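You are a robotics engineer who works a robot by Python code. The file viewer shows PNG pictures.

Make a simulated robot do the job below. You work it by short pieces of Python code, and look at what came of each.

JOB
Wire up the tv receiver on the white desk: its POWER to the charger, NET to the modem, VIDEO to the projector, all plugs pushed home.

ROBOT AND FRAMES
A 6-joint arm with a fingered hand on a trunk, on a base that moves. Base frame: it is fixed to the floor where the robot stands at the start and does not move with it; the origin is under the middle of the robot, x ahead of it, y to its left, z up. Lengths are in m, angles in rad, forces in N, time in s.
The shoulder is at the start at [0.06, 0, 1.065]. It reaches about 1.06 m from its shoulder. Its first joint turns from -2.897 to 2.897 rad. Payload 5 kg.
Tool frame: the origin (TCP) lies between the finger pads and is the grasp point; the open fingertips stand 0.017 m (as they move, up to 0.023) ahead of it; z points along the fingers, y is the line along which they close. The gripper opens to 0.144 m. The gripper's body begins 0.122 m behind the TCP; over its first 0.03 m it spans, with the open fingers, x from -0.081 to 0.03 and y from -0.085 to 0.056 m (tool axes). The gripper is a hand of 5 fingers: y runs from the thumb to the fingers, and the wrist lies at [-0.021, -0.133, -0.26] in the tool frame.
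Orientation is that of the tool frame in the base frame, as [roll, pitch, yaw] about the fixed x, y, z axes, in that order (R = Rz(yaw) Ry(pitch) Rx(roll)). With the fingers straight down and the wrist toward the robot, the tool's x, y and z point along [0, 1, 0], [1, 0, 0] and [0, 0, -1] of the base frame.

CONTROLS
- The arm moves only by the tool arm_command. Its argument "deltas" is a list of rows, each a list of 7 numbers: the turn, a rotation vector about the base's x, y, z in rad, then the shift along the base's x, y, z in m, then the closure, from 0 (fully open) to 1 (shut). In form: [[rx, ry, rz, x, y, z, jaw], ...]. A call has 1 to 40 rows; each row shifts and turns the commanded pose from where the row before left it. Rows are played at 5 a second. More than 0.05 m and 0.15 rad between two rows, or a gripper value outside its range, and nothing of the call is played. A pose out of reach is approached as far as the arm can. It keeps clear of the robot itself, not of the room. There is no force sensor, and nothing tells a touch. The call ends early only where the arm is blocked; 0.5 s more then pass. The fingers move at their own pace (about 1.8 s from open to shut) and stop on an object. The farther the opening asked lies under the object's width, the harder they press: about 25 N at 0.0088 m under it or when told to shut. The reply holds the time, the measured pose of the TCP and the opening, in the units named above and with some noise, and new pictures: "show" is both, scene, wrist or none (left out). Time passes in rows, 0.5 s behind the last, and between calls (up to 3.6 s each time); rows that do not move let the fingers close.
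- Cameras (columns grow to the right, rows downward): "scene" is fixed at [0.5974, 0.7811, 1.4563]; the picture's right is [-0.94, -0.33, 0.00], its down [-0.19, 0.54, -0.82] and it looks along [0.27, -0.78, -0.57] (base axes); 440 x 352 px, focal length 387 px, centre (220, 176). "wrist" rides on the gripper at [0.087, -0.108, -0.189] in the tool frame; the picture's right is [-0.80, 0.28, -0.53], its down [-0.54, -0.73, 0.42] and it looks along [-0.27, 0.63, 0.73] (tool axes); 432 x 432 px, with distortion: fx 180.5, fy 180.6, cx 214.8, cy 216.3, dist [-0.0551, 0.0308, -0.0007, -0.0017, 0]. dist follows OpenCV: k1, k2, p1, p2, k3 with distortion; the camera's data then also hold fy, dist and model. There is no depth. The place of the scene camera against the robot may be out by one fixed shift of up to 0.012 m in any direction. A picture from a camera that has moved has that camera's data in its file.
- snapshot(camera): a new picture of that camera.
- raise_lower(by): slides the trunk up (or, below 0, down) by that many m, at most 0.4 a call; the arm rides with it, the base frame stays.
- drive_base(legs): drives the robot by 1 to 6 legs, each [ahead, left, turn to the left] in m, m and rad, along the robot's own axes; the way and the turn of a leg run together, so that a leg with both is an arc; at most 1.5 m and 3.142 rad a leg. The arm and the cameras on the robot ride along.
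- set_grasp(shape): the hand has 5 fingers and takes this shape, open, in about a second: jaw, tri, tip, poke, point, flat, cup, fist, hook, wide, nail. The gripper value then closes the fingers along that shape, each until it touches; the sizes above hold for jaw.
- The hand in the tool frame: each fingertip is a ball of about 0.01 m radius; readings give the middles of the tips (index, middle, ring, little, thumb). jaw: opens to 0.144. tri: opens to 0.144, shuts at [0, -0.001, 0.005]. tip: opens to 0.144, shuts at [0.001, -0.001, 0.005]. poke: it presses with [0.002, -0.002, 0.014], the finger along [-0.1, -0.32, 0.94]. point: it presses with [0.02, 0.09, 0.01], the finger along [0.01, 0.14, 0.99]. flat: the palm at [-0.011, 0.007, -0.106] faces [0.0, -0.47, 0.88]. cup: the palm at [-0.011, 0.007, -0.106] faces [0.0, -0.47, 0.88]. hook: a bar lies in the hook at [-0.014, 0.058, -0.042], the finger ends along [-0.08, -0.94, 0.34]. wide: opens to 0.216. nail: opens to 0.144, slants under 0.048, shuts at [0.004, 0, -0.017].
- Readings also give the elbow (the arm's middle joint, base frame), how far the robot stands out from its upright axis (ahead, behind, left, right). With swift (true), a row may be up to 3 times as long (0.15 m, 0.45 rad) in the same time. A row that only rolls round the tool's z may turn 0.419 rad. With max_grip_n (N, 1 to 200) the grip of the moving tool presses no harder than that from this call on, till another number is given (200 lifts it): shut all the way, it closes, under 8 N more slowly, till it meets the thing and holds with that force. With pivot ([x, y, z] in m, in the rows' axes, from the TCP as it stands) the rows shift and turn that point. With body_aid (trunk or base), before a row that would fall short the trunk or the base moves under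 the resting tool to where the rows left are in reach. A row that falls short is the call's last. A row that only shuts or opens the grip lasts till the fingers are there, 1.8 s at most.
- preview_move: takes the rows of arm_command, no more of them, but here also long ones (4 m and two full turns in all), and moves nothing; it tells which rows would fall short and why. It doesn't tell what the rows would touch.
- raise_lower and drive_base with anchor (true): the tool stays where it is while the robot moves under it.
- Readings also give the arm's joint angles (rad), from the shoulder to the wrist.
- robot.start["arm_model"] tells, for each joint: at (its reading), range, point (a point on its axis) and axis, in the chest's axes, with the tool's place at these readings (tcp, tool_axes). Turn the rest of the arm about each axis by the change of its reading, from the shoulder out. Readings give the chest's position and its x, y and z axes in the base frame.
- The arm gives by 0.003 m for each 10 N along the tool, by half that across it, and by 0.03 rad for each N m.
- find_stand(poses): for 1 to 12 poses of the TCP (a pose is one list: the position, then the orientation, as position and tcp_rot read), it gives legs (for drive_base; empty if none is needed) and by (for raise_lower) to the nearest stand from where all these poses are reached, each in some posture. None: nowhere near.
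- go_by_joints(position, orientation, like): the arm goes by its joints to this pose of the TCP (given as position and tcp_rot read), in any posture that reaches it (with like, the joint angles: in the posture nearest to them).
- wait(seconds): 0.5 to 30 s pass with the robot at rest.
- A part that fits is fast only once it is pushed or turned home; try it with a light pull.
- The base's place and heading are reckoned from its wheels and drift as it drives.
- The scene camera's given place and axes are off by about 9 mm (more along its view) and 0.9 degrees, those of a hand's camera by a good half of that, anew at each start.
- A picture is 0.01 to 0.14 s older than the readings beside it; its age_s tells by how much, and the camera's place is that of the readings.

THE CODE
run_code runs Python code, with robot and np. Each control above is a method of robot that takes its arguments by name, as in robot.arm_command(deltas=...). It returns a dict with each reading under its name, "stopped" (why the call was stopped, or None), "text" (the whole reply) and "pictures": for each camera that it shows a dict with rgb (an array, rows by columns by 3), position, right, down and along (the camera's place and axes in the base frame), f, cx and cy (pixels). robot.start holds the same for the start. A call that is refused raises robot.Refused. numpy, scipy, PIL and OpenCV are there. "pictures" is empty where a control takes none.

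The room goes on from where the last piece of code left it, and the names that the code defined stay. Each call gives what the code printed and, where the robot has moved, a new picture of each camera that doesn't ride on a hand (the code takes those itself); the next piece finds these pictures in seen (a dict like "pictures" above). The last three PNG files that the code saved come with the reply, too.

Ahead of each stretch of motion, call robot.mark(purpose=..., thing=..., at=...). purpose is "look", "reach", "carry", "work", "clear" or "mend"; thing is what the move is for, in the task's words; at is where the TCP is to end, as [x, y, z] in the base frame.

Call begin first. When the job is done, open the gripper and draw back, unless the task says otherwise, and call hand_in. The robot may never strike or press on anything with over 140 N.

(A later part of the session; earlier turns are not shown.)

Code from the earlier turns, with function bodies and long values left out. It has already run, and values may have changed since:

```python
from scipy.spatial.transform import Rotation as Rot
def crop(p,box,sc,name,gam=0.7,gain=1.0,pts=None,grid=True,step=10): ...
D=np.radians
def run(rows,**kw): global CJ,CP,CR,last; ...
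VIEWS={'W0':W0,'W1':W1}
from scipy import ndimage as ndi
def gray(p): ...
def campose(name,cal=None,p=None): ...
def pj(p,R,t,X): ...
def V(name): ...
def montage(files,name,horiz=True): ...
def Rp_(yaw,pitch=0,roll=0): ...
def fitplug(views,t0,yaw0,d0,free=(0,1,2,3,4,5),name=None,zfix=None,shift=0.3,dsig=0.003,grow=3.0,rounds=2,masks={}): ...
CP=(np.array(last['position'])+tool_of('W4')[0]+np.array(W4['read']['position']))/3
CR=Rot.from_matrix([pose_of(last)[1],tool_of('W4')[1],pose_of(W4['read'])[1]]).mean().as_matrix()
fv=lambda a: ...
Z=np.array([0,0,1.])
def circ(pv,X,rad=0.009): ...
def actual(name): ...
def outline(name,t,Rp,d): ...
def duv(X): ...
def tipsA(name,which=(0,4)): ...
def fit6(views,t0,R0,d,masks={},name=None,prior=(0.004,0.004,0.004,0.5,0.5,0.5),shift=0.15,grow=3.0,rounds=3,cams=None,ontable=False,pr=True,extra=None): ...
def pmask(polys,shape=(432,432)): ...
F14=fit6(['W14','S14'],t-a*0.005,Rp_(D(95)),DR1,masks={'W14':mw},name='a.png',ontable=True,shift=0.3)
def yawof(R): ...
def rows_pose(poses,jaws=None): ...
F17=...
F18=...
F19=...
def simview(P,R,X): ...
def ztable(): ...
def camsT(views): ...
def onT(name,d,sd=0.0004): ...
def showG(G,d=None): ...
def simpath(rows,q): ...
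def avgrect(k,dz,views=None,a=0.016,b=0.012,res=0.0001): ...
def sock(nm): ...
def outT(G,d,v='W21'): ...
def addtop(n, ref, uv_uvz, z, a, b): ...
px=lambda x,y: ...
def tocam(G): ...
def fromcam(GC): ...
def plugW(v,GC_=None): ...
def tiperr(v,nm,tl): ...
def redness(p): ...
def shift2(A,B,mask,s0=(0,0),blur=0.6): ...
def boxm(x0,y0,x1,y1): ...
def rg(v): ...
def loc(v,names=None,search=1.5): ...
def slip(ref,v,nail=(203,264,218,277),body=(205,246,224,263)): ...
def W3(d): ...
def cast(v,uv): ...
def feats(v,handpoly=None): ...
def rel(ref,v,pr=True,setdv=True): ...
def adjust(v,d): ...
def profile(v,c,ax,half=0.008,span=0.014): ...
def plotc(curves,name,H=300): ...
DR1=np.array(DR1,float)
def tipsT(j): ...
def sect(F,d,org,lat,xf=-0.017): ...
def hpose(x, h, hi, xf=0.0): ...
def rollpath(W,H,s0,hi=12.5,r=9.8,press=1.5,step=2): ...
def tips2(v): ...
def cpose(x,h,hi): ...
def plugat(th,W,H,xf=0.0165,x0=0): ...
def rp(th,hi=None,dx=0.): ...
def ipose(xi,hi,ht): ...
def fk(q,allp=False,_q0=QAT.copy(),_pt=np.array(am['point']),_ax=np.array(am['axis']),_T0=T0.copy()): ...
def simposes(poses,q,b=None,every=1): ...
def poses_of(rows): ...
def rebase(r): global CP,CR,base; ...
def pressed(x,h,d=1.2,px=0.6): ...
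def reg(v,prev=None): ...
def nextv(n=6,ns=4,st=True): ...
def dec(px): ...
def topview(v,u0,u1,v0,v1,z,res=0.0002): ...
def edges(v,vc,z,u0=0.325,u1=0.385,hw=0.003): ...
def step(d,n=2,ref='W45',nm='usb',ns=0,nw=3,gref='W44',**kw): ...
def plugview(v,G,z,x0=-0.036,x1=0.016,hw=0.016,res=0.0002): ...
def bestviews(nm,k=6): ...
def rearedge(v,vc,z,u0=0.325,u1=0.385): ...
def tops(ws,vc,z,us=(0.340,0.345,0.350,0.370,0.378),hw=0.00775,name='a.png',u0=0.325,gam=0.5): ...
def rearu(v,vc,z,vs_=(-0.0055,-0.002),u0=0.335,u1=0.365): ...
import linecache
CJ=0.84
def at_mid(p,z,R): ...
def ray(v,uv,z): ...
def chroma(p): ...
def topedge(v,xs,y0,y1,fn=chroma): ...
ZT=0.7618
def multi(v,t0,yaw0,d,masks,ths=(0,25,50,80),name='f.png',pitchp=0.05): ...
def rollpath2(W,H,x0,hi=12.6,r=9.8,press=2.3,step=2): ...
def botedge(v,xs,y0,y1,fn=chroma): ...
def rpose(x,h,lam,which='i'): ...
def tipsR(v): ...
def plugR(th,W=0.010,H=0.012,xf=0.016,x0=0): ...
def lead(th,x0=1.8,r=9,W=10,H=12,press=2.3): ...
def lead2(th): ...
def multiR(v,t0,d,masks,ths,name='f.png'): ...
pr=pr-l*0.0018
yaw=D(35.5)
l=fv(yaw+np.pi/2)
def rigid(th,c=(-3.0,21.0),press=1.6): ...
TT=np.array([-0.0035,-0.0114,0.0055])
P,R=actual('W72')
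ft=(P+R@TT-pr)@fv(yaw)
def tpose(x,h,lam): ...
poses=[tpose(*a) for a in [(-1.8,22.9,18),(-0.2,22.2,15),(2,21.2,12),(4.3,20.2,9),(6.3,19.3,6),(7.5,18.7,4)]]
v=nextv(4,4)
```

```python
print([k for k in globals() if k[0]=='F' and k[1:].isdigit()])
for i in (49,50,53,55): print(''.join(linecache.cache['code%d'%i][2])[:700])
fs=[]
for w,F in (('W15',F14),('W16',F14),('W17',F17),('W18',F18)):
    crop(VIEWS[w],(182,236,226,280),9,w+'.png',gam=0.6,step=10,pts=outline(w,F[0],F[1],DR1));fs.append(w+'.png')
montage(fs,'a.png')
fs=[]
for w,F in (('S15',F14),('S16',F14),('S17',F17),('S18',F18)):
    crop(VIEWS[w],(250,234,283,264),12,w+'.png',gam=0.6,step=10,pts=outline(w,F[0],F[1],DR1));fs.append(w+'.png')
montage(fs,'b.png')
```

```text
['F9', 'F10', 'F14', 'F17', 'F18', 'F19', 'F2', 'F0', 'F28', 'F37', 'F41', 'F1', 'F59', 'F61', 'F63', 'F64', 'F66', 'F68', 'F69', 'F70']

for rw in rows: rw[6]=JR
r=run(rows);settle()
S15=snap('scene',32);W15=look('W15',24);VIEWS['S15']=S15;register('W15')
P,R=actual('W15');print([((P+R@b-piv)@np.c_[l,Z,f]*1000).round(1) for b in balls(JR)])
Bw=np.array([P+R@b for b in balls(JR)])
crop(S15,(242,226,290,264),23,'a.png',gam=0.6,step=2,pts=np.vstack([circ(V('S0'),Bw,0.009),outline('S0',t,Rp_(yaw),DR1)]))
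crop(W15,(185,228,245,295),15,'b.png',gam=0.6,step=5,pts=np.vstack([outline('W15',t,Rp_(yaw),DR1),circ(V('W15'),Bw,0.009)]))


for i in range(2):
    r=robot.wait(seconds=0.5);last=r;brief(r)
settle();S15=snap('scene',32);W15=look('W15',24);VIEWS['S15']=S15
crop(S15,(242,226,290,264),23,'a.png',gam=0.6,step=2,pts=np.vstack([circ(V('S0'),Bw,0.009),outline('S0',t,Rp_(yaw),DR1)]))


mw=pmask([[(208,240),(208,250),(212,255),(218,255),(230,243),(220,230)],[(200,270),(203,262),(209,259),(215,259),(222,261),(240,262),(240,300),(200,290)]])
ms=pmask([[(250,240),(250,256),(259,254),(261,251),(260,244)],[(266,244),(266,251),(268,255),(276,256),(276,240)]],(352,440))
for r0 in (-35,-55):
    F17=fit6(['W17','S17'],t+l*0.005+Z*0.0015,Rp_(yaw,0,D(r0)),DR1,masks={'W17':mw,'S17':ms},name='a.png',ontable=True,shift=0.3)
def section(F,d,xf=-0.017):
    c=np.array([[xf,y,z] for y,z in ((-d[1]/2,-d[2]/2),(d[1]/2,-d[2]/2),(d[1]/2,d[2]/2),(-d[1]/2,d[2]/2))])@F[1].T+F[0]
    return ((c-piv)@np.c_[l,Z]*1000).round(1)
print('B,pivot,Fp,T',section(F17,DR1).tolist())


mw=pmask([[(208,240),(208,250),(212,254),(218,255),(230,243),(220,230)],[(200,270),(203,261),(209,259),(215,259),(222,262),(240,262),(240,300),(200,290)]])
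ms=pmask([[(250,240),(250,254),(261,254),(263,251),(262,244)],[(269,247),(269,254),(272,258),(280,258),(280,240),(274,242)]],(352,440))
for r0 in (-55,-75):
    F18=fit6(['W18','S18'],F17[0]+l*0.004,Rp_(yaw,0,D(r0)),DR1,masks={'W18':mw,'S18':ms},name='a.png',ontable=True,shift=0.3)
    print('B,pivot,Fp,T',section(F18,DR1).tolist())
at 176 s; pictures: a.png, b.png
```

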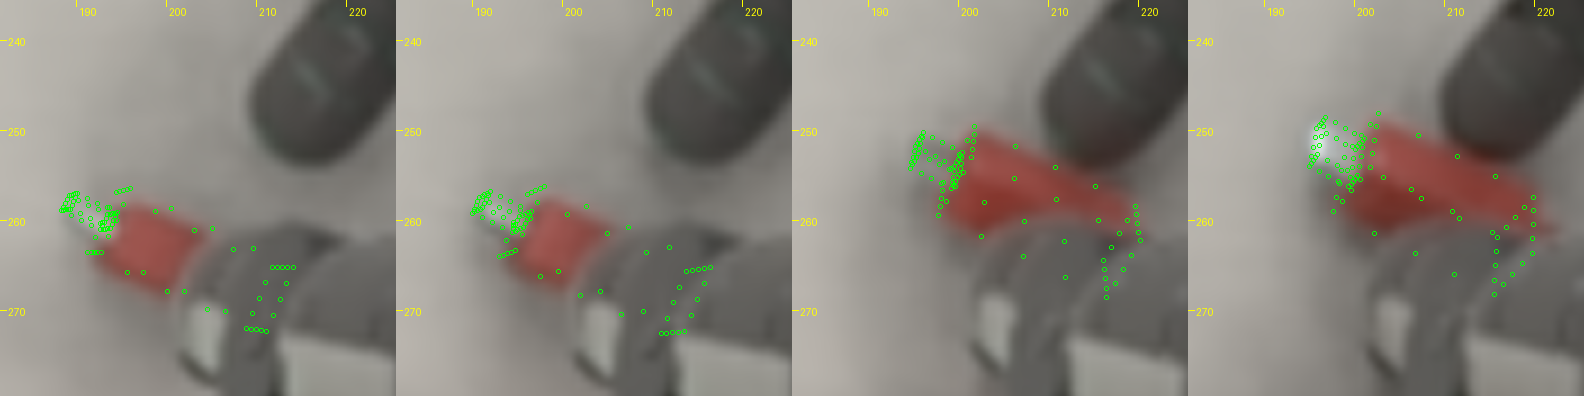

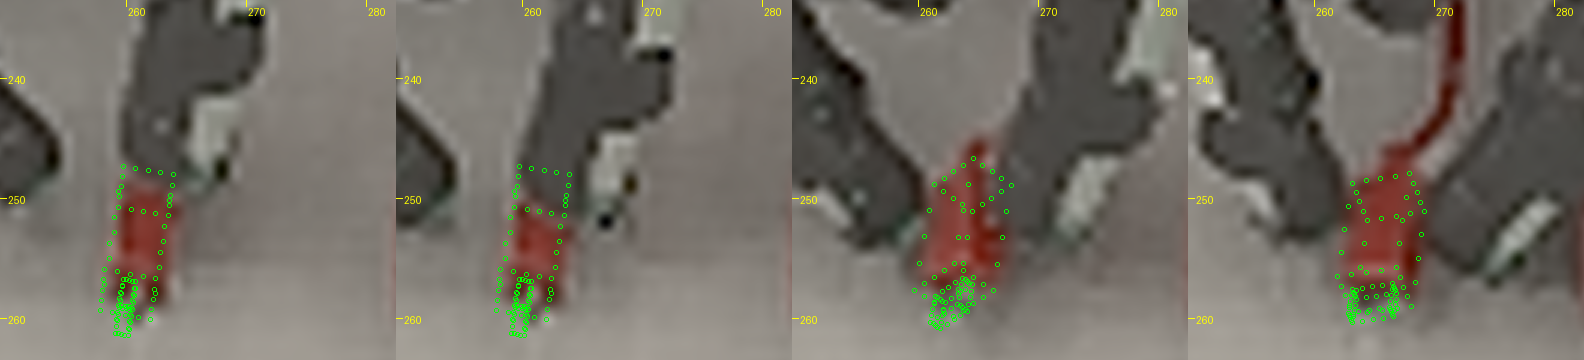

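```python
y0=yawof(F14[1]);l0=fv(y0+np.pi/2);print(np.degrees(y0))
mA=pmask([[(200,290),(200.5,270),(203,263),(208,260),(240,260),(240,300)]]);mSA=pmask([[(250,230),(280,230),(280,251),(258,250.5),(250,252)]],(352,440))
t,R,c=fit6(['W15','S15'],F14[0]+0.001*l0+0.003*Z,Rp_(y0),DR1,masks={'W15':mA,'S15':mSA},shift=0.1,prior=(0.004,0.004,0.004,0.01,0.01,0.2))
org=t-0.017*fv(yawof(R))+0.005*fv(yawof(R)+np.pi/2)-0.006*Z;print(duv(org))
mB=pmask([[(208,240),(208,250),(212,255),(218,255),(230,243),(220,230)],[(200,270),(203,262),(209,259),(215,259),(222,261),(240,262),(240,300),(200,290)]])
mS17=pmask([[(250,240),(250,256),(259,254),(261,251),(260,244)],[(266,244),(266,251),(268,255),(276,256),(276,240)]],(352,440))
mS18=pmask([[(250,240),(250,254),(261,254),(263,251),(262,244)],[(269,247),(269,254),(272,258),(280,258),(280,240),(274,242)]],(352,440))
for w in ('W15','W16'): print(w,((tipsA(w)-org)@np.c_[fv(y0),l0,Z]*1000).round(1).tolist())
for w,F,ms_ in (('W17',F17,mS17),('W18',F18,mS18),('W19',F19,mS18)):
    s='S'+w[1:];t,R,c=fit6([w,s],F[0]+0.002*Z,F[1],DR1,masks={w:mB,s:ms_},shift=0.1,prior=(0.004,0.004,0.004,0.3,0.1,0.2))
    print(w,sect((t,R),DR1,org,l0).tolist(),((tipsA(w)-org)@np.c_[fv(y0),l0,Z]*1000).round(1).tolist())
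fs=[]
for w in ('S15','S17','S18','S40'):
    x0=244 if w!='S40' else 272
    crop(VIEWS[w],(x0,232,x0+38,266),20,w+'.png',gam=0.6,step=10,pts=circ(V(w),tipsA('W'+w[1:]),0.009));fs.append(w+'.png')
montage(fs[:2],'b1.png');montage(fs[2:],'b2.png');montage(['b1.png','b2.png'],'b.png',False)
```

```text
97.56859055099447
front [0.7171 0.1623 0.7671] roll -0.2 pitch-up -0.1 yaw 99.3 shifts [[-0.0, -0.02], [0.03, -0.01]] cost 64.6 sd mm [0.26 0.24 0.69] deg [0.5 0.5 0.8]
[0.07740217 0.47563082 0.76110785]
W15 [[1.6, -33.2, 18.5], [-0.7, -1.4, 28.5]]
W16 [[2.7, -32.6, 13.6], [0.4, -0.2, 21.7]]
front [0.7115 0.1615 0.7683] roll -33.0 pitch-up -4.3 yaw 97.2 shifts [[-0.02, -0.02], [0.04, 0.0]] cost 124.9 sd mm [0.36 0.38 0.85] deg [1.9 1.6 0.7]
W17 [[-6.2, 6.2], [2.2, 0.7], [8.7, 10.8], [0.3, 16.2]] [[2.7, -15.9, 11.5], [2.0, 14.5, 18.8]]
front [0.707  0.1605 0.7677] roll -67.8 pitch-up 5.5 yaw 98.4 shifts [[-0.0, 0.03], [0.0, -0.06]] cost 186.5 sd mm [0.21 0.41 0.46] deg [1.4 0.9 0.9]
W18 [[-1.9, 7.3], [1.9, -1.9], [13.0, 2.6], [9.2, 11.8]] [[2.2, -10.7, 12.6], [-0.0, 22.0, 12.1]]
front [0.7068 0.1602 0.7659] roll -76.1 pitch-up -6.5 yaw 94.3 shifts [[-0.05, -0.02], [0.02, -0.02]] cost 221.9 sd mm [0.18 0.51 0.45] deg [1.2 0.7 1. ]
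W19 [[-0.1, 10.2], [2.4, 0.5], [14.0, 3.4], [11.5, 13.0]] [[2.3, -8.6, 13.1], [1.3, 21.1, 13.3]]
at 176 s; pictures: b.png
```

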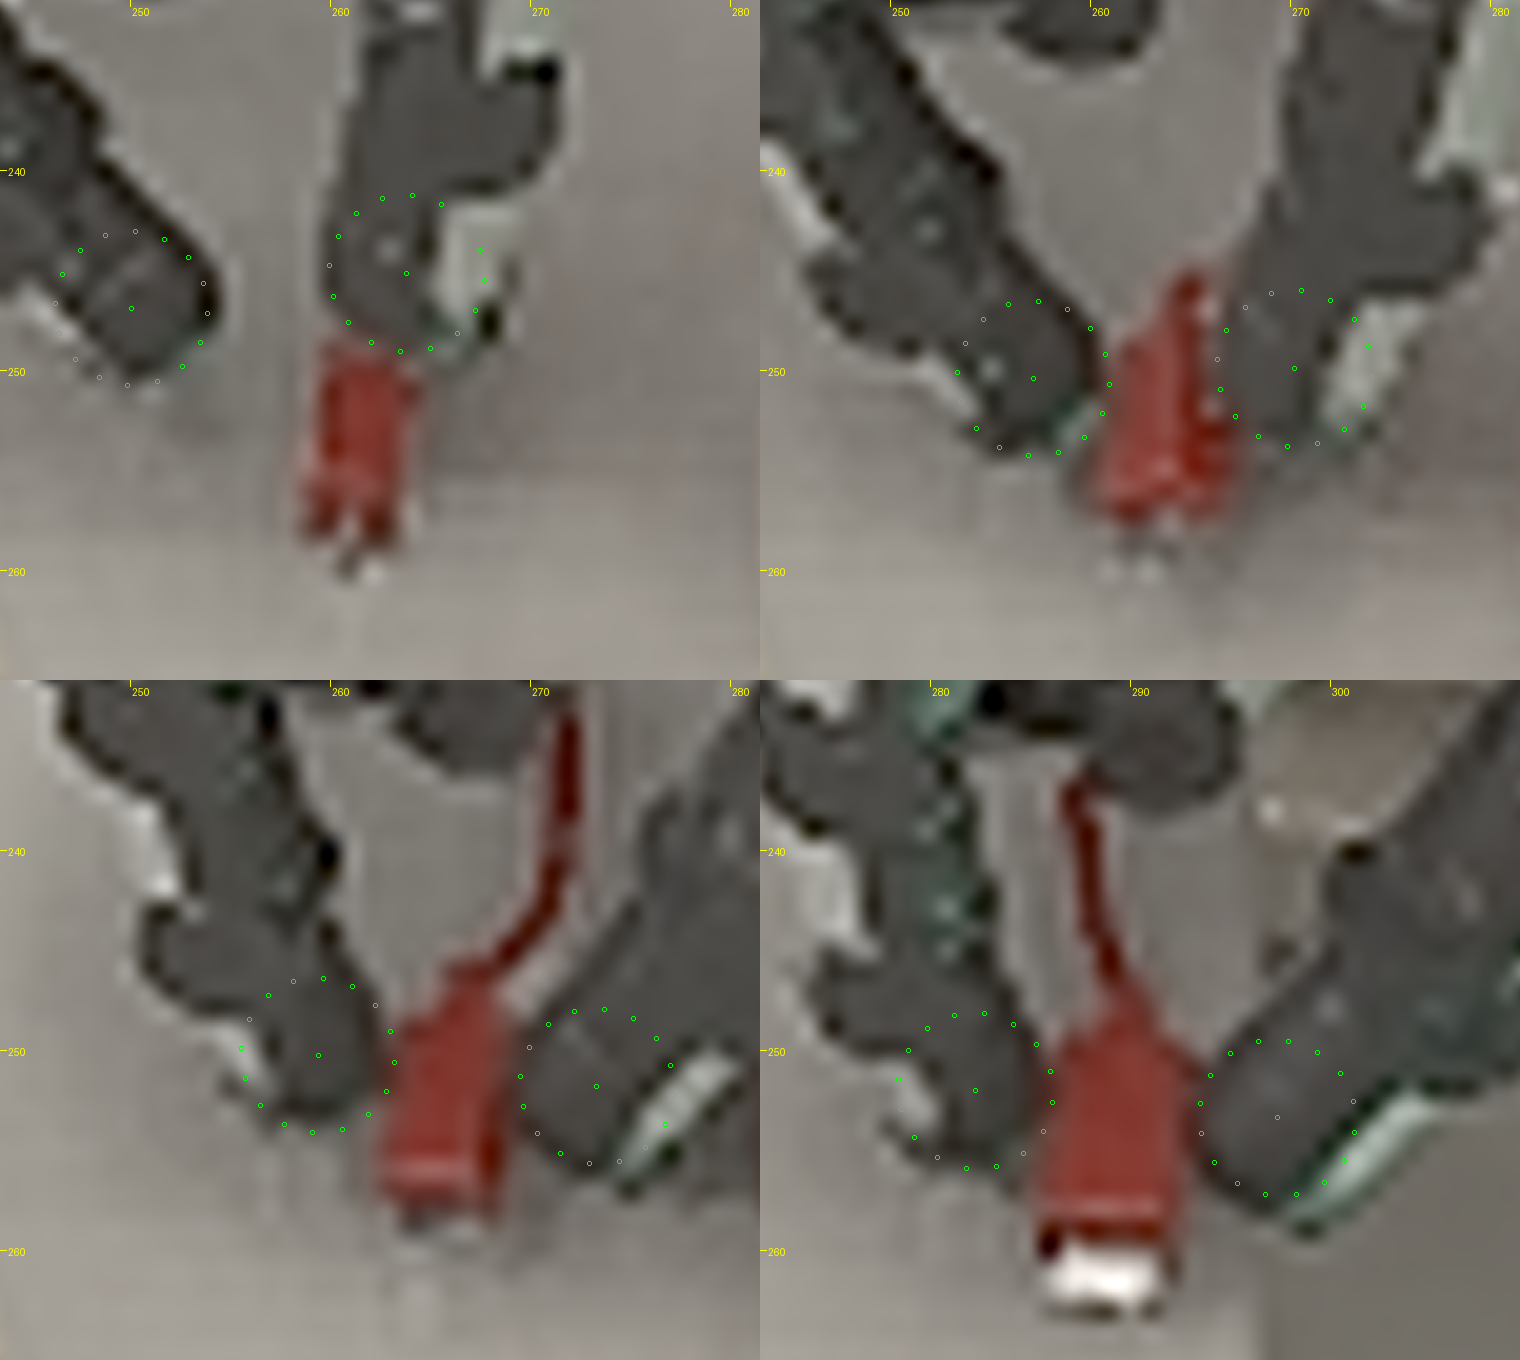

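```python
m75=pmask([[(203.5,255),(204,266),(204.5,273),(208,276),(215,276),(215,290),(240,290),(240,240),(205,240)]])
mS75=pmask([[(165,195),(190,195),(190,211),(168,211)]],(352,440))
t,R,c=fit6(['W75','S75'],plugR(0,xf=0.019,x0=0.004)[0],Rp_(yaw),DR1,masks={'W75':m75,'S75':mS75},shift=0.1,prior=(0.004,0.004,0.003,0.01,0.01,0.2),name='f.png');F75=(t,R);print(duv(t))
t,y,d=fitplug(['W75','S75'],t,yawof(R),DR1,free=(0,1,2),shift=0.1,dsig=0.001,masks={'W75':m75,'S75':mS75})
crop(VIEWS['W75'],(130,180,330,380),5,'a.png',gam=0.6,step=20)
```

```text
front [0.9964 0.1098 0.7687] roll -0.6 pitch-up 0.2 yaw 37.1 shifts [[-0.02, 0.0], [0.02, -0.04]] cost 116.8 sd mm [0.24 0.23 0.53] deg [0.5 0.5 0.6]
[0.34758139 0.38951561 0.76872699]
front [0.9963 0.1097 0.7683] yaw 36.9 dims mm [27.3  9.4 11.   6.6  2.5  8.3  8.   5. ] bottom 0.7628 shifts [[-0.02, -0.01], [0.0, -0.03]] cost 109.3 sd [0.23 0.29 0.57 0.2  0.48 0.35 0.59]
at 176 s; pictures: f.png, a.png
```

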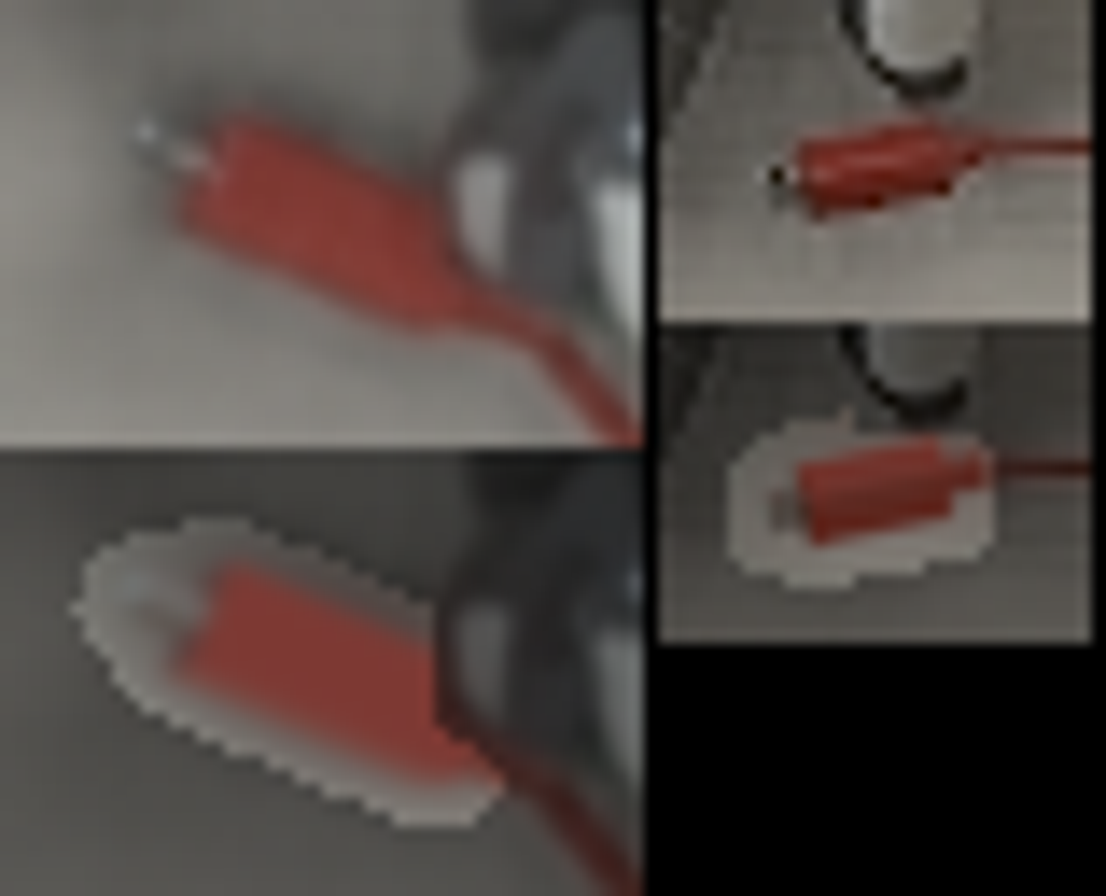

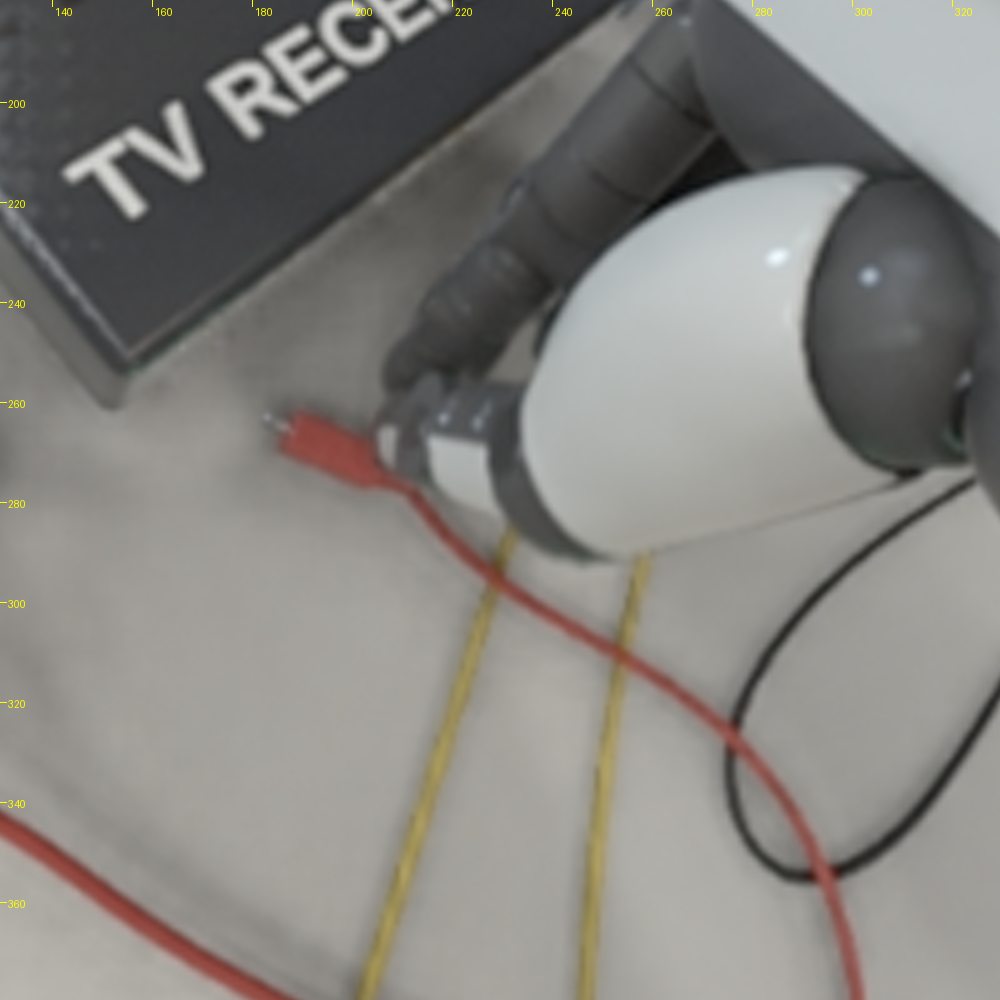

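```python
Pa,Ra=actual('W75');OFF=Pa-CP;OFF[2]=0.0022;ROFF=Rot.from_rotvec(Rot.from_matrix(Ra@CR.T).as_rotvec()*0.6).as_matrix()
yaw=D(36.5);l=fv(yaw+np.pi/2);TILT=D(8);piv=F75[0]-0.0165*fv(D(37))+0.0048*l;piv[2]=ZT
TI=np.array([0.0012,0.0159,0.0058]);TT=np.array([0.0001,-0.0173,0.0044]);print(tips2('W75'))
poses=[cpose(-6,28,23),cpose(-2,27,19.5),cpose(0.5,25,16.5),cpose(0.8,23.3,14.8)]
robot.mark(purpose='mend',thing='POWER plug of the red lead (roll it flat)',at=poses[-1][0].tolist())
run([[0,0,0,0,0,0,0.92]],max_grip_n=25)
run(rows_pose(poses))
v=nextv(4,4);reg(v);print(tips2(v))
print('nail',shift2(gray(VIEWS['W63']),gray(VIEWS[v]),boxm(201,268,218,282)))
def plugL(th,W=0.0096,H=0.0116,xf=0.0165,x0=0):
    t,R=plugat(th,W,H,xf,x0);return t+Z*0.0012,R
crop(VIEWS[v],(185,238,230,283),18,'a.png',gam=0.6,step=5,pts=outline(v,*plugL(0),DR1))
```

```text
[[-7.1, -40.4, 21.8], [-7.7, -8.1, 29.6]]
t 176.9 stop None pos [0.9886 0.0781 0.7918] err mm [-1.6 -2.2  1.4] rot err [ 0.0044 -0.0031 -0.005 ] open 0.0111
  idx [0.0011, 0.0162, 0.0067] thumb [-0.0003, -0.0169, 0.0036] q [0.133, 0.745, 0.0, 1.086, -0.689, 1.162, 0.894] chest [0.1632, 0.0731, 0.9035]
t 178.2 stop None pos [0.9897 0.0905 0.7851] err mm [-1.7 -1.7  1.8] rot err [ 0.0012  0.0011 -0.0024] open 0.0112
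  idx [0.0011, 0.0162, 0.0067] thumb [-0.0003, -0.0169, 0.0036] q [0.126, 0.761, 0.0, 1.07, -0.663, 1.168, 0.864] chest [0.1632, 0.0731, 0.9035]
W76 n 11 rms 0.061 TCP-cmd (u,v,z) [-2.25 -2.19  3.06] rot [ 1.3  0.9 -1.2]
[[1.1, -31.2, 15.7], [-0.2, 1.0, 24.2]]
nail (array([0.17, 0.1 ]), np.float64(0.973))
at 178 s; pictures: scene, a.png
```

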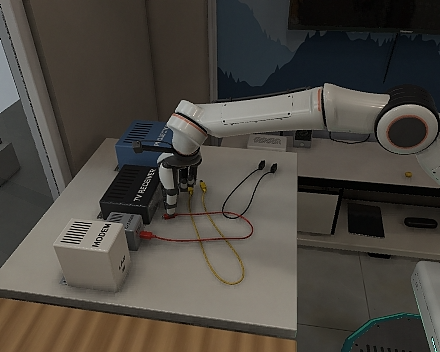

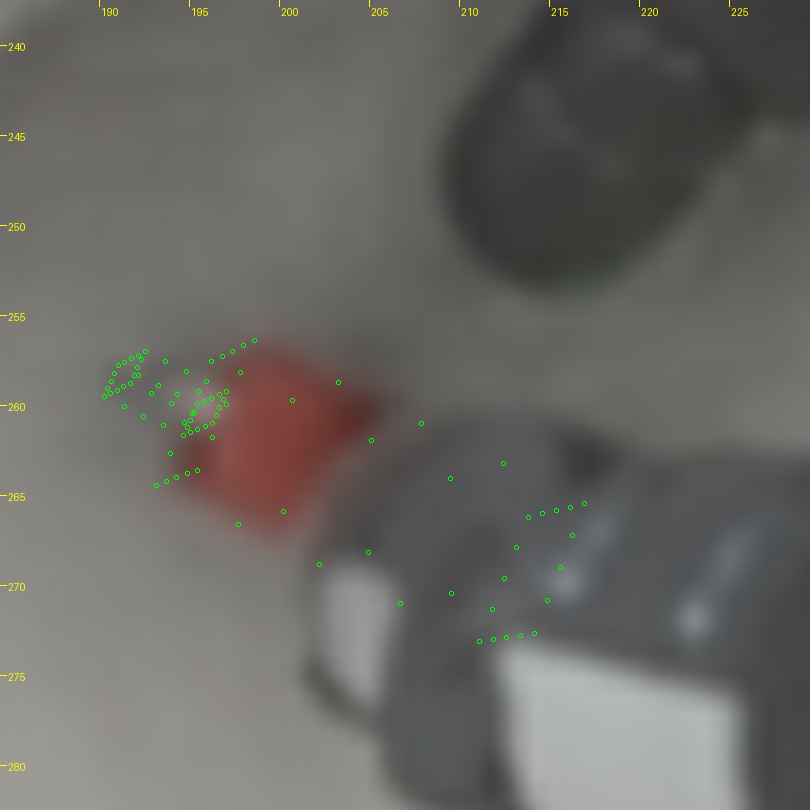

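```python
Pa,Ra=actual('W76');OFF=Pa-CP;ROFF=Ra@CR.T;OFF0=OFF.copy()
def sil(v,f0=0.009,f1=0.0135,z=0.0075,fn=chroma):
    # lateral silhouette of the body, seen on the plane z over ZT
    ff,ll=np.meshgrid(np.arange(f0,f1,0.0003),np.arange(-0.022,0.028,0.0002));P=piv+ff.reshape(-1,1)*fv(yaw)+ll.reshape(-1,1)*l+Z*z
    p=pj(VIEWS[v],*campose(v),P);c=ndi.map_coordinates(fn(VIEWS[v]),[p[:,1],p[:,0]],order=1).reshape(ff.shape).mean(1);x=ll[:,0]*1000
    h=(np.percentile(c[c>0.6*c.max()],50)+np.median(c))/2;i=np.where(c>h)[0];a,b=i.min(),i.max()
    xa=x[a]-0.2*(c[a]-h)/(c[a]-c[a-1]);xb=x[b]+0.2*(c[b]-h)/(c[b]-c[b+1]);t=campose(v)[1]-piv;al=np.degrees(np.arctan2(t@l,t[2]))
    return round((xa+xb)/2,1),round((xb-xa)*np.cos(D(al)),1),round(al)
def rstep(pts,ref='W76',th=None):
    run(rows_pose([cpose(*p) for p in pts]))
    v=nextv(3,0);reg(v);print('tips',tips2(v),'cmd',pts[-1],'nail',shift2(gray(VIEWS[ref]),gray(VIEWS[v]),boxm(202,270,218,283))[0],'idx',shift2(gray(VIEWS[ref]),gray(VIEWS[v]),boxm(207,236,226,250))[0])
    c,w,al=sil(v);ths=np.arange(0,91);W,H=9.6,11.6
    cx=-W/2*np.cos(np.radians(ths))+H/2*np.sin(np.radians(ths));cz=W/2*np.sin(np.radians(ths))+H/2*np.cos(np.radians(ths))+1.2;app=cx-(cz-7.5)*np.tan(D(al))
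    print('centre',c,'width',w,'LOS',al,'theta if no slide',round(np.interp(c-SIL0,app,ths)))
    crop(VIEWS[v],(185,240,230,280),18,'a.png',gam=0.6,step=5,pts=outline(v,*plugL(np.interp(c-SIL0,app,ths) if th is None else th),DR1));return v
print(sil('W76'));SIL0=sil('W76')[0]+4.8-0.5*np.tan(D(sil('W76')[2]))
robot.mark(purpose='mend',thing='POWER plug of the red lead (roll it flat)',at=cpose(1,22,13.8)[0].tolist())
v=rstep([(1.0,23,14.6),(1.0,22,13.8)])
```

```text
(np.float64(-5.2), np.float64(11.7), 10)
t 178.9 stop None pos [0.99   0.0912 0.7835] err mm [-1.6 -1.2  2.2] rot err [ 0.0025 -0.0022  0.0002] open 0.0113
  idx [0.0011, 0.0162, 0.0067] thumb [-0.0003, -0.0169, 0.0036] q [0.124, 0.754, 0.0, 1.091, -0.667, 1.141, 0.888] chest [0.1632, 0.0731, 0.9035]
W77 n 11 rms 0.057 TCP-cmd (u,v,z) [-2.5  -1.84  2.55] rot [ 2.5 -2.9 -0.7]
tips [[1.2, -30.8, 13.3], [-0.1, 1.4, 21.5]] cmd (1.0, 22, 13.8) nail [-0.04  0.02] idx [ 0.15 -0.01]
centre -5.3 width 12.0 LOS 11 theta if no slide 0
at 179 s; pictures: scene, a.png
```

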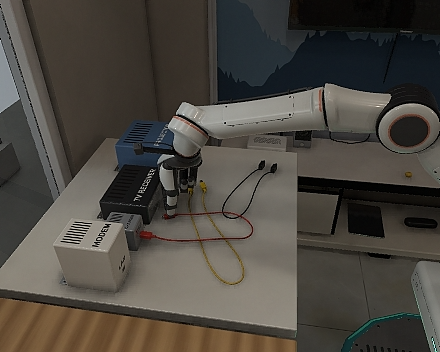

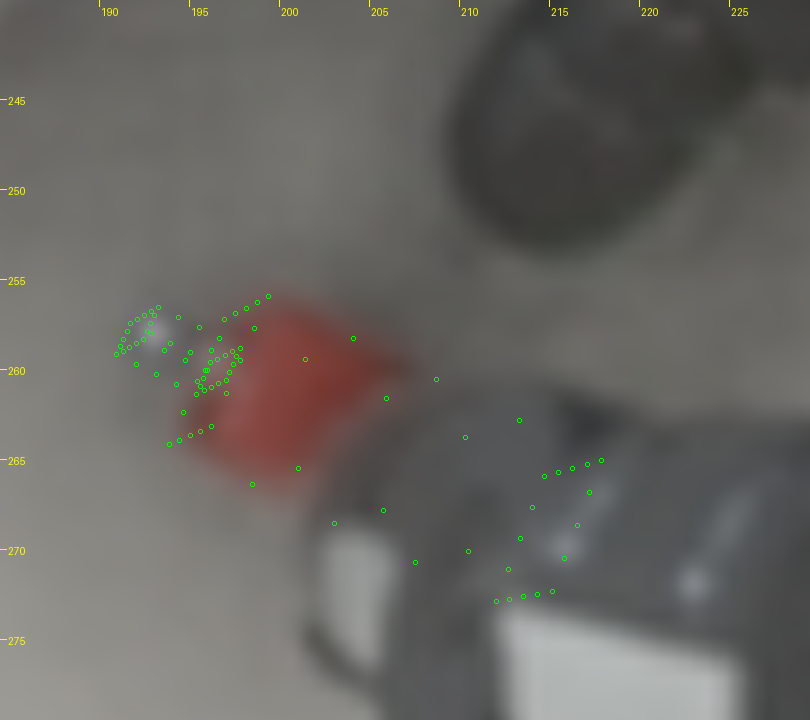

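```python
v=rstep([(0.7,21.1,13.3),(1.6,21.0,13.3),(3.2,20.9,13.3)])
```

```text
t 180.0 stop None pos [0.9898 0.093  0.7833] err mm [-0.5 -1.2  2.7] rot err [ 0.0034 -0.0022 -0.0002] open 0.0113
  idx [0.0011, 0.0162, 0.0067] thumb [-0.0003, -0.0169, 0.0036] q [0.115, 0.744, 0.0, 1.114, -0.684, 1.122, 0.916] chest [0.163, 0.0731, 0.9035]
W78 n 11 rms 0.051 TCP-cmd (u,v,z) [-1.63 -1.57  4.07] rot [ 5.  -4.6  0.5]
tips [[2.2, -28.8, 14.3], [0.8, 3.5, 21.9]] cmd (3.2, 20.9, 13.3) nail [ 0.3  -1.19] idx [ 0.07 -0.05]
centre -4.5 width 11.5 LOS 12 theta if no slide 8
at 180 s; pictures: scene, a.png
```

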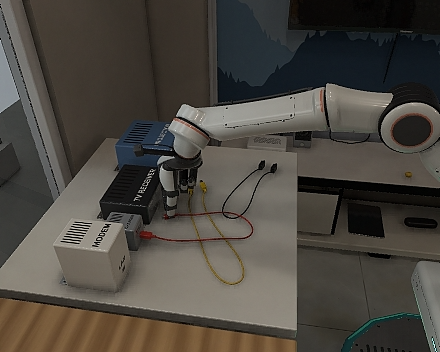

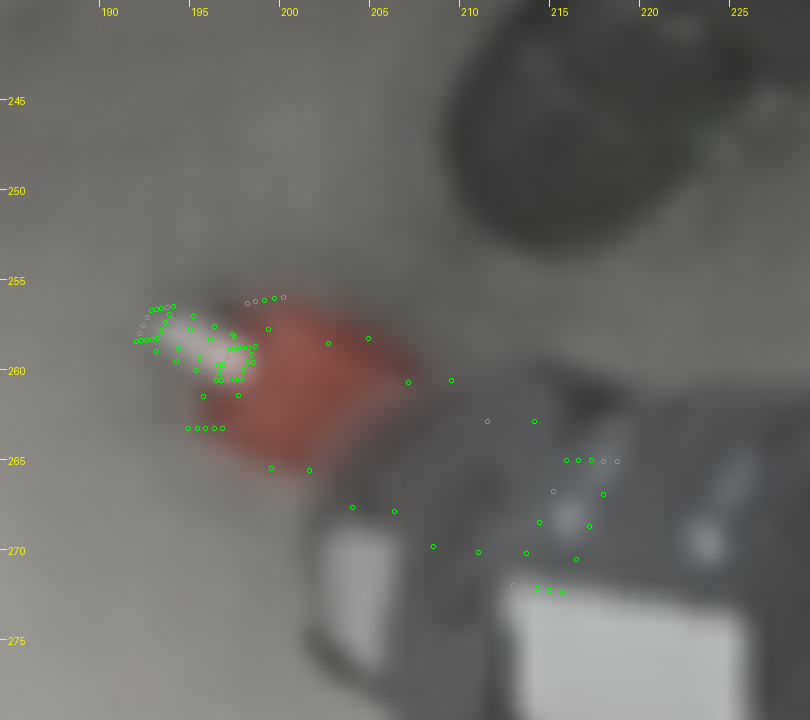

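```python
fs=[]
for w in ('W77','W78','W65','W16'):
    crop(VIEWS[w],(190,205,300,305),6,w+'.png',gam=0.6,step=10);fs.append(w+'.png')
montage(fs[:2],'b1.png');montage(fs[2:],'b2.png');montage(['b1.png','b2.png'],'b.png',False)
for a,b in (('W76','W77'),('W76','W78'),('W63','W65'),('W63','W64'),('W63','W66'),('W15','W16'),('W15','W17'),('W15','W18'),('W37','W38'),('W37','W39')):
    A,B=gray(VIEWS[a]),gray(VIEWS[b]);print(a,b,'nail',shift2(A,B,boxm(202,267,209,279))[0],'plate',shift2(A,B,boxm(211,270,229,281))[0],'ball',shift2(A,B,boxm(229,250,240,285))[0],'idx',shift2(A,B,boxm(207,236,226,250))[0])
```

```text
W76 W77 nail [-0.03 -0.02] plate [0.   0.03] ball [-0.03 -0.01] idx [ 0.15 -0.01]
W76 W78 nail [ 0.1  -0.13] plate [ 0.42 -1.87] ball [ 0.25 -1.84] idx [ 0.07 -0.05]
W63 W65 nail [0.02 0.65] plate [0.05 0.03] ball [-0.01 -0.31] idx [ 0.09 -0.18]
W63 W64 nail [ 0.67 -0.16] plate [0.45 0.7 ] ball [0.15 0.43] idx [ 0.03 -0.04]
W63 W66 nail [ 0.52 -0.4 ] plate [0.2  0.84] ball [0.02 0.68] idx [ 0.04 -0.06]
W15 W16 nail [-0.09  0.13] plate [-0.04  0.11] ball [-0.03  0.04] idx [-0.08  0.07]
W15 W17 nail [-0.2  -0.92] plate [-0.4   0.52] ball [-0.26  0.6 ] idx [-0.2   0.26]
W15 W18 nail [-0.13 -0.86] plate [-0.25  0.15] ball [-0.16 -0.16] idx [-0.09 -0.18]
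W37 W38 nail [-0.27  0.03] plate [-0.23  1.44] ball [-0.22  0.78] idx [-0.12  0.24]
W37 W39 nail [-0.21  0.08] plate [-0.02  0.44] ball [-0.1  -0.16] idx [-0.07  0.26]
at 180 s; pictures: b.png
```

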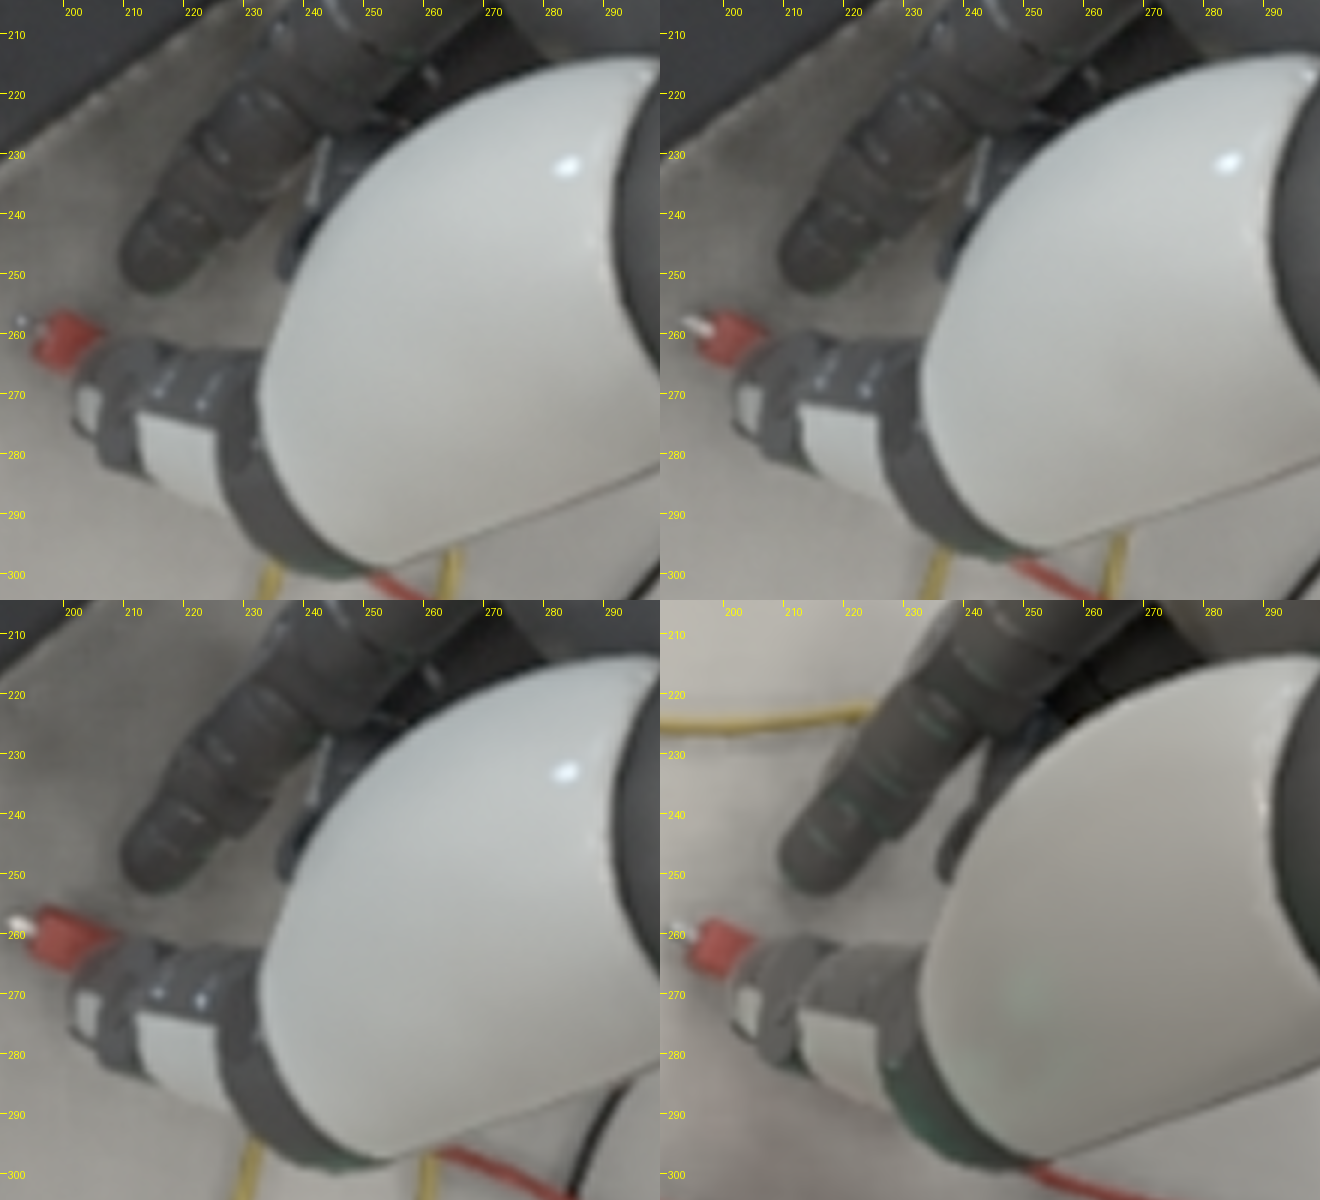

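```python
def rstep(pts,ref='W76',th=None):
    run(rows_pose([cpose(*p) for p in pts]))
    v=nextv(3,0);reg(v);A,B=gray(VIEWS[ref]),gray(VIEWS[v])
    print('tips',tips2(v),'cmd',pts[-1],'nail',shift2(A,B,boxm(202,269,209,279))[0],'plate',shift2(A,B,boxm(211,270,229,281))[0],'idx',shift2(A,B,boxm(207,236,226,250))[0])
    c,w,al=sil(v);ths=np.arange(0,91);W,H=9.6,11.6
    cx=-W/2*np.cos(np.radians(ths))+H/2*np.sin(np.radians(ths));cz=W/2*np.sin(np.radians(ths))+H/2*np.cos(np.radians(ths))+1.2;app=cx-(cz-7.5)*np.tan(D(al))
    print('centre',c,'width',w,'LOS',al,'theta if no slide',round(np.interp(c-SIL0,app,ths)))
    crop(VIEWS[v],(185,240,230,280),18,'a.png',gam=0.6,step=5,pts=outline(v,*plugL(np.interp(c-SIL0,app,ths) if th is None else th),DR1));return v
v=rstep([(5.2,21.0,13.3),(7.2,20.8,13.3)])
```

```text
t 181.3 stop None pos [0.9861 0.0944 0.782 ] err mm [-1.8 -3.   1.5] rot err [ 0.0008 -0.0051  0.0008] open 0.0113
  idx [0.0011, 0.0162, 0.0067] thumb [-0.0003, -0.0169, 0.0036] q [0.108, 0.733, 0.0, 1.131, -0.695, 1.115, 0.934] chest [0.1631, 0.0731, 0.9035]
W79 n 10 rms 0.047 TCP-cmd (u,v,z) [-2.24 -2.26  2.85] rot [-0.  -2.6 -0.1]
tips [[1.3, -25.3, 13.1], [-0.0, 7.1, 20.5]] cmd (7.2, 20.8, 13.3) nail [-0.3   0.07] plate [-0.16  0.01] idx [ 0.11 -0.06]
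centre -1.9 width 11.7 LOS 14 theta if no slide 31
at 181 s; pictures: scene, a.png
```

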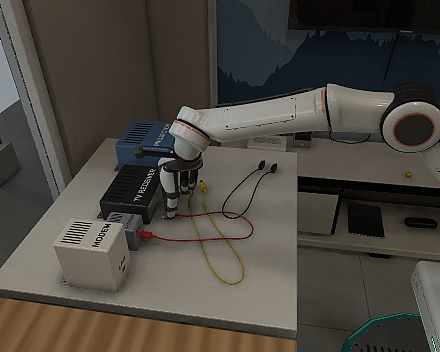

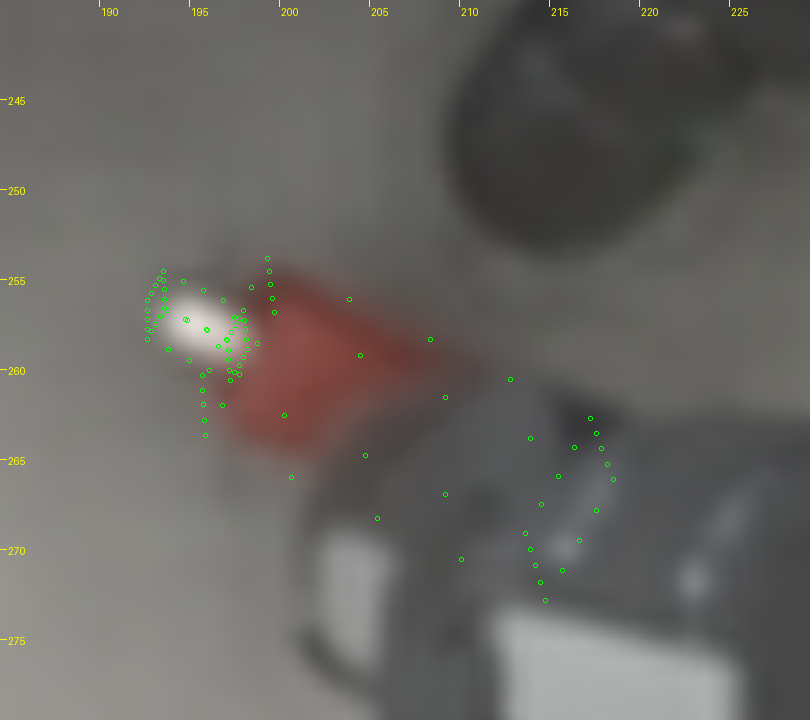

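```python
v=rstep([(8.5,20.2,13.3),(10.0,19.5,13.3)])
```

```text
t 182.2 stop None pos [0.9842 0.0987 0.782 ] err mm [-2.  -1.   2.1] rot err [-0.0014 -0.0031 -0.0018] open 0.0113
  idx [0.0011, 0.0162, 0.0067] thumb [-0.0005, -0.0185, 0.0039] q [0.089, 0.709, 0.0, 1.182, -0.742, 1.077, 1.002] chest [0.1631, 0.0732, 0.9035]
W80 n 11 rms 0.033 TCP-cmd (u,v,z) [-2.69 -1.43  3.15] rot [ 1.3 -3.2 -0.9]
tips [[1.2, -21.8, 13.4], [-0.1, 10.9, 19.6]] cmd (10.0, 19.5, 13.3) nail [-0.03  0.37] plate [0.05 0.3 ] idx [0.11 0.18]
centre 0.1 width 12.9 LOS 17 theta if no slide 47
at 182 s; pictures: scene, a.png
```

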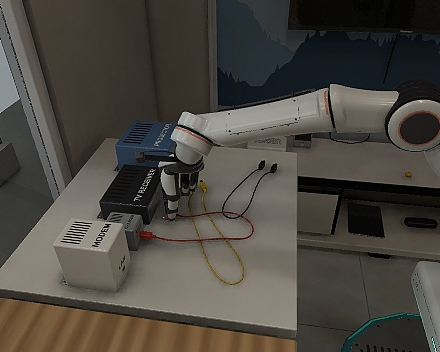

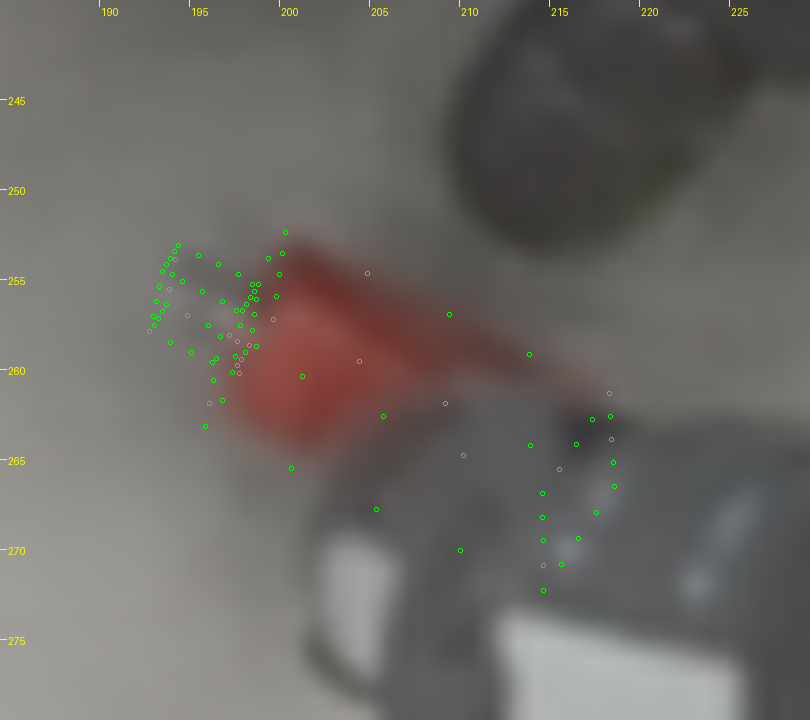

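```python
v=rstep([(11.6,18.7,13.2),(13.1,17.7,13.1)])
```

```text
t 183.2 stop None pos [0.9823 0.1012 0.781 ] err mm [-2.  -1.1  2. ] rot err [ 0.0018  0.0015 -0.0019] open 0.0109
  idx [0.0011, 0.0162, 0.0067] thumb [0.0005, -0.0161, 0.0043] q [0.068, 0.689, 0.0, 1.229, -0.805, 1.044, 1.077] chest [0.1631, 0.0732, 0.9035]
W81 n 11 rms 0.046 TCP-cmd (u,v,z) [-2.97 -2.02  1.76] rot [ 1.8  1.6 -0.6]
tips [[0.7, -19.3, 11.8], [-0.6, 13.6, 16.4]] cmd (13.1, 17.7, 13.1) nail [ 0.07 -0.38] plate [ 0.14 -0.53] idx [ 0.19 -0.  ]
centre -4.9 width 12.0 LOS 20 theta if no slide 3
at 183 s; pictures: scene, a.png
```

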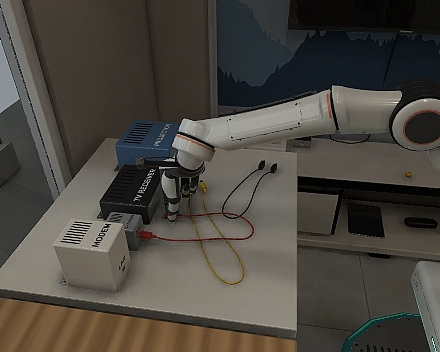

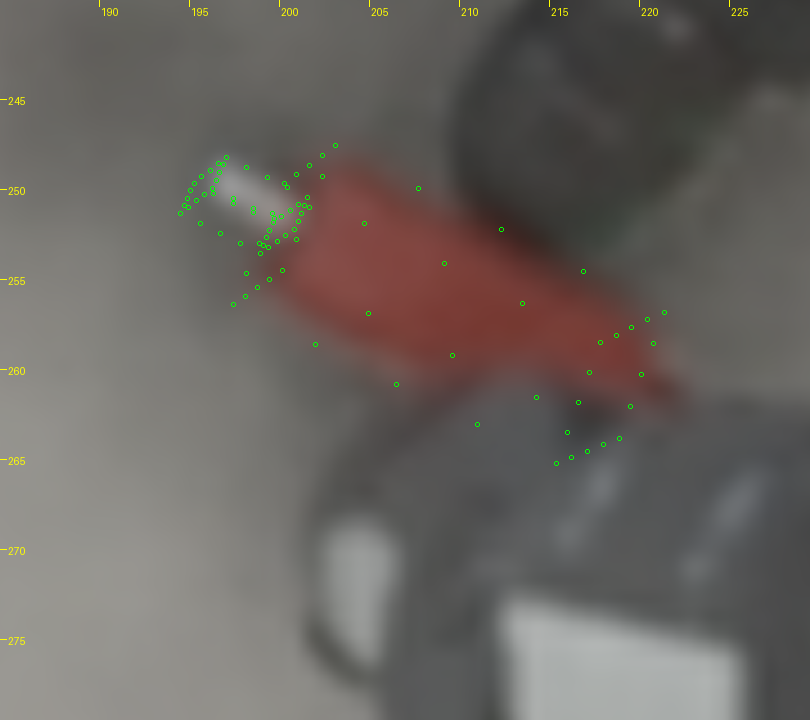

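```python
OFF=OFF0+np.array([0,0,-0.0006])+0.0004*l;ROFF=Rot.from_rotvec(Rot.from_matrix(ROFF).as_rotvec()*0.7).as_matrix()
piv=piv+l*(sil('W81')[0]-sil('W76')[0])/1000*0.5
robot.mark(purpose='mend',thing='POWER plug of the red lead (roll it flat)',at=cpose(11.6,17.9,13)[0].tolist())
v=rstep([(12,20.5,14.5),(8.5,23.5,15.8),(4.8,23.5,15.3),(4.0,21.5,14.2),(4.0,20.0,13.3),(4.6,19.8,13.2),(6.3,19.6,13.2),(8.2,19.1,13.2),(10,18.4,13.2),(11.6,17.8,13.1)])
```

```text
t 185.7 stop None pos [0.985  0.0997 0.7802] err mm [-0.3 -1.1  0.6] rot err [ 0.0002 -0.0023 -0.0015] open 0.011
  idx [0.0011, 0.0162, 0.0067] thumb [0.0005, -0.0161, 0.0043] q [0.07, 0.695, 0.0, 1.218, -0.803, 1.047, 1.072] chest [0.1631, 0.0732, 0.9035]
W82 n 11 rms 0.031 TCP-cmd (u,v,z) [-1.81 -1.57  2.37] rot [-1.6 -0.9 -0.6]
tips [[1.9, -21.3, 13.0], [0.7, 11.6, 17.7]] cmd (11.6, 17.8, 13.1) nail [-0.13  0.12] plate [-0.06 -0.14] idx [0.15 0.02]
centre -2.4 width 13.1 LOS 19 theta if no slide 28
at 186 s; pictures: scene, a.png
```

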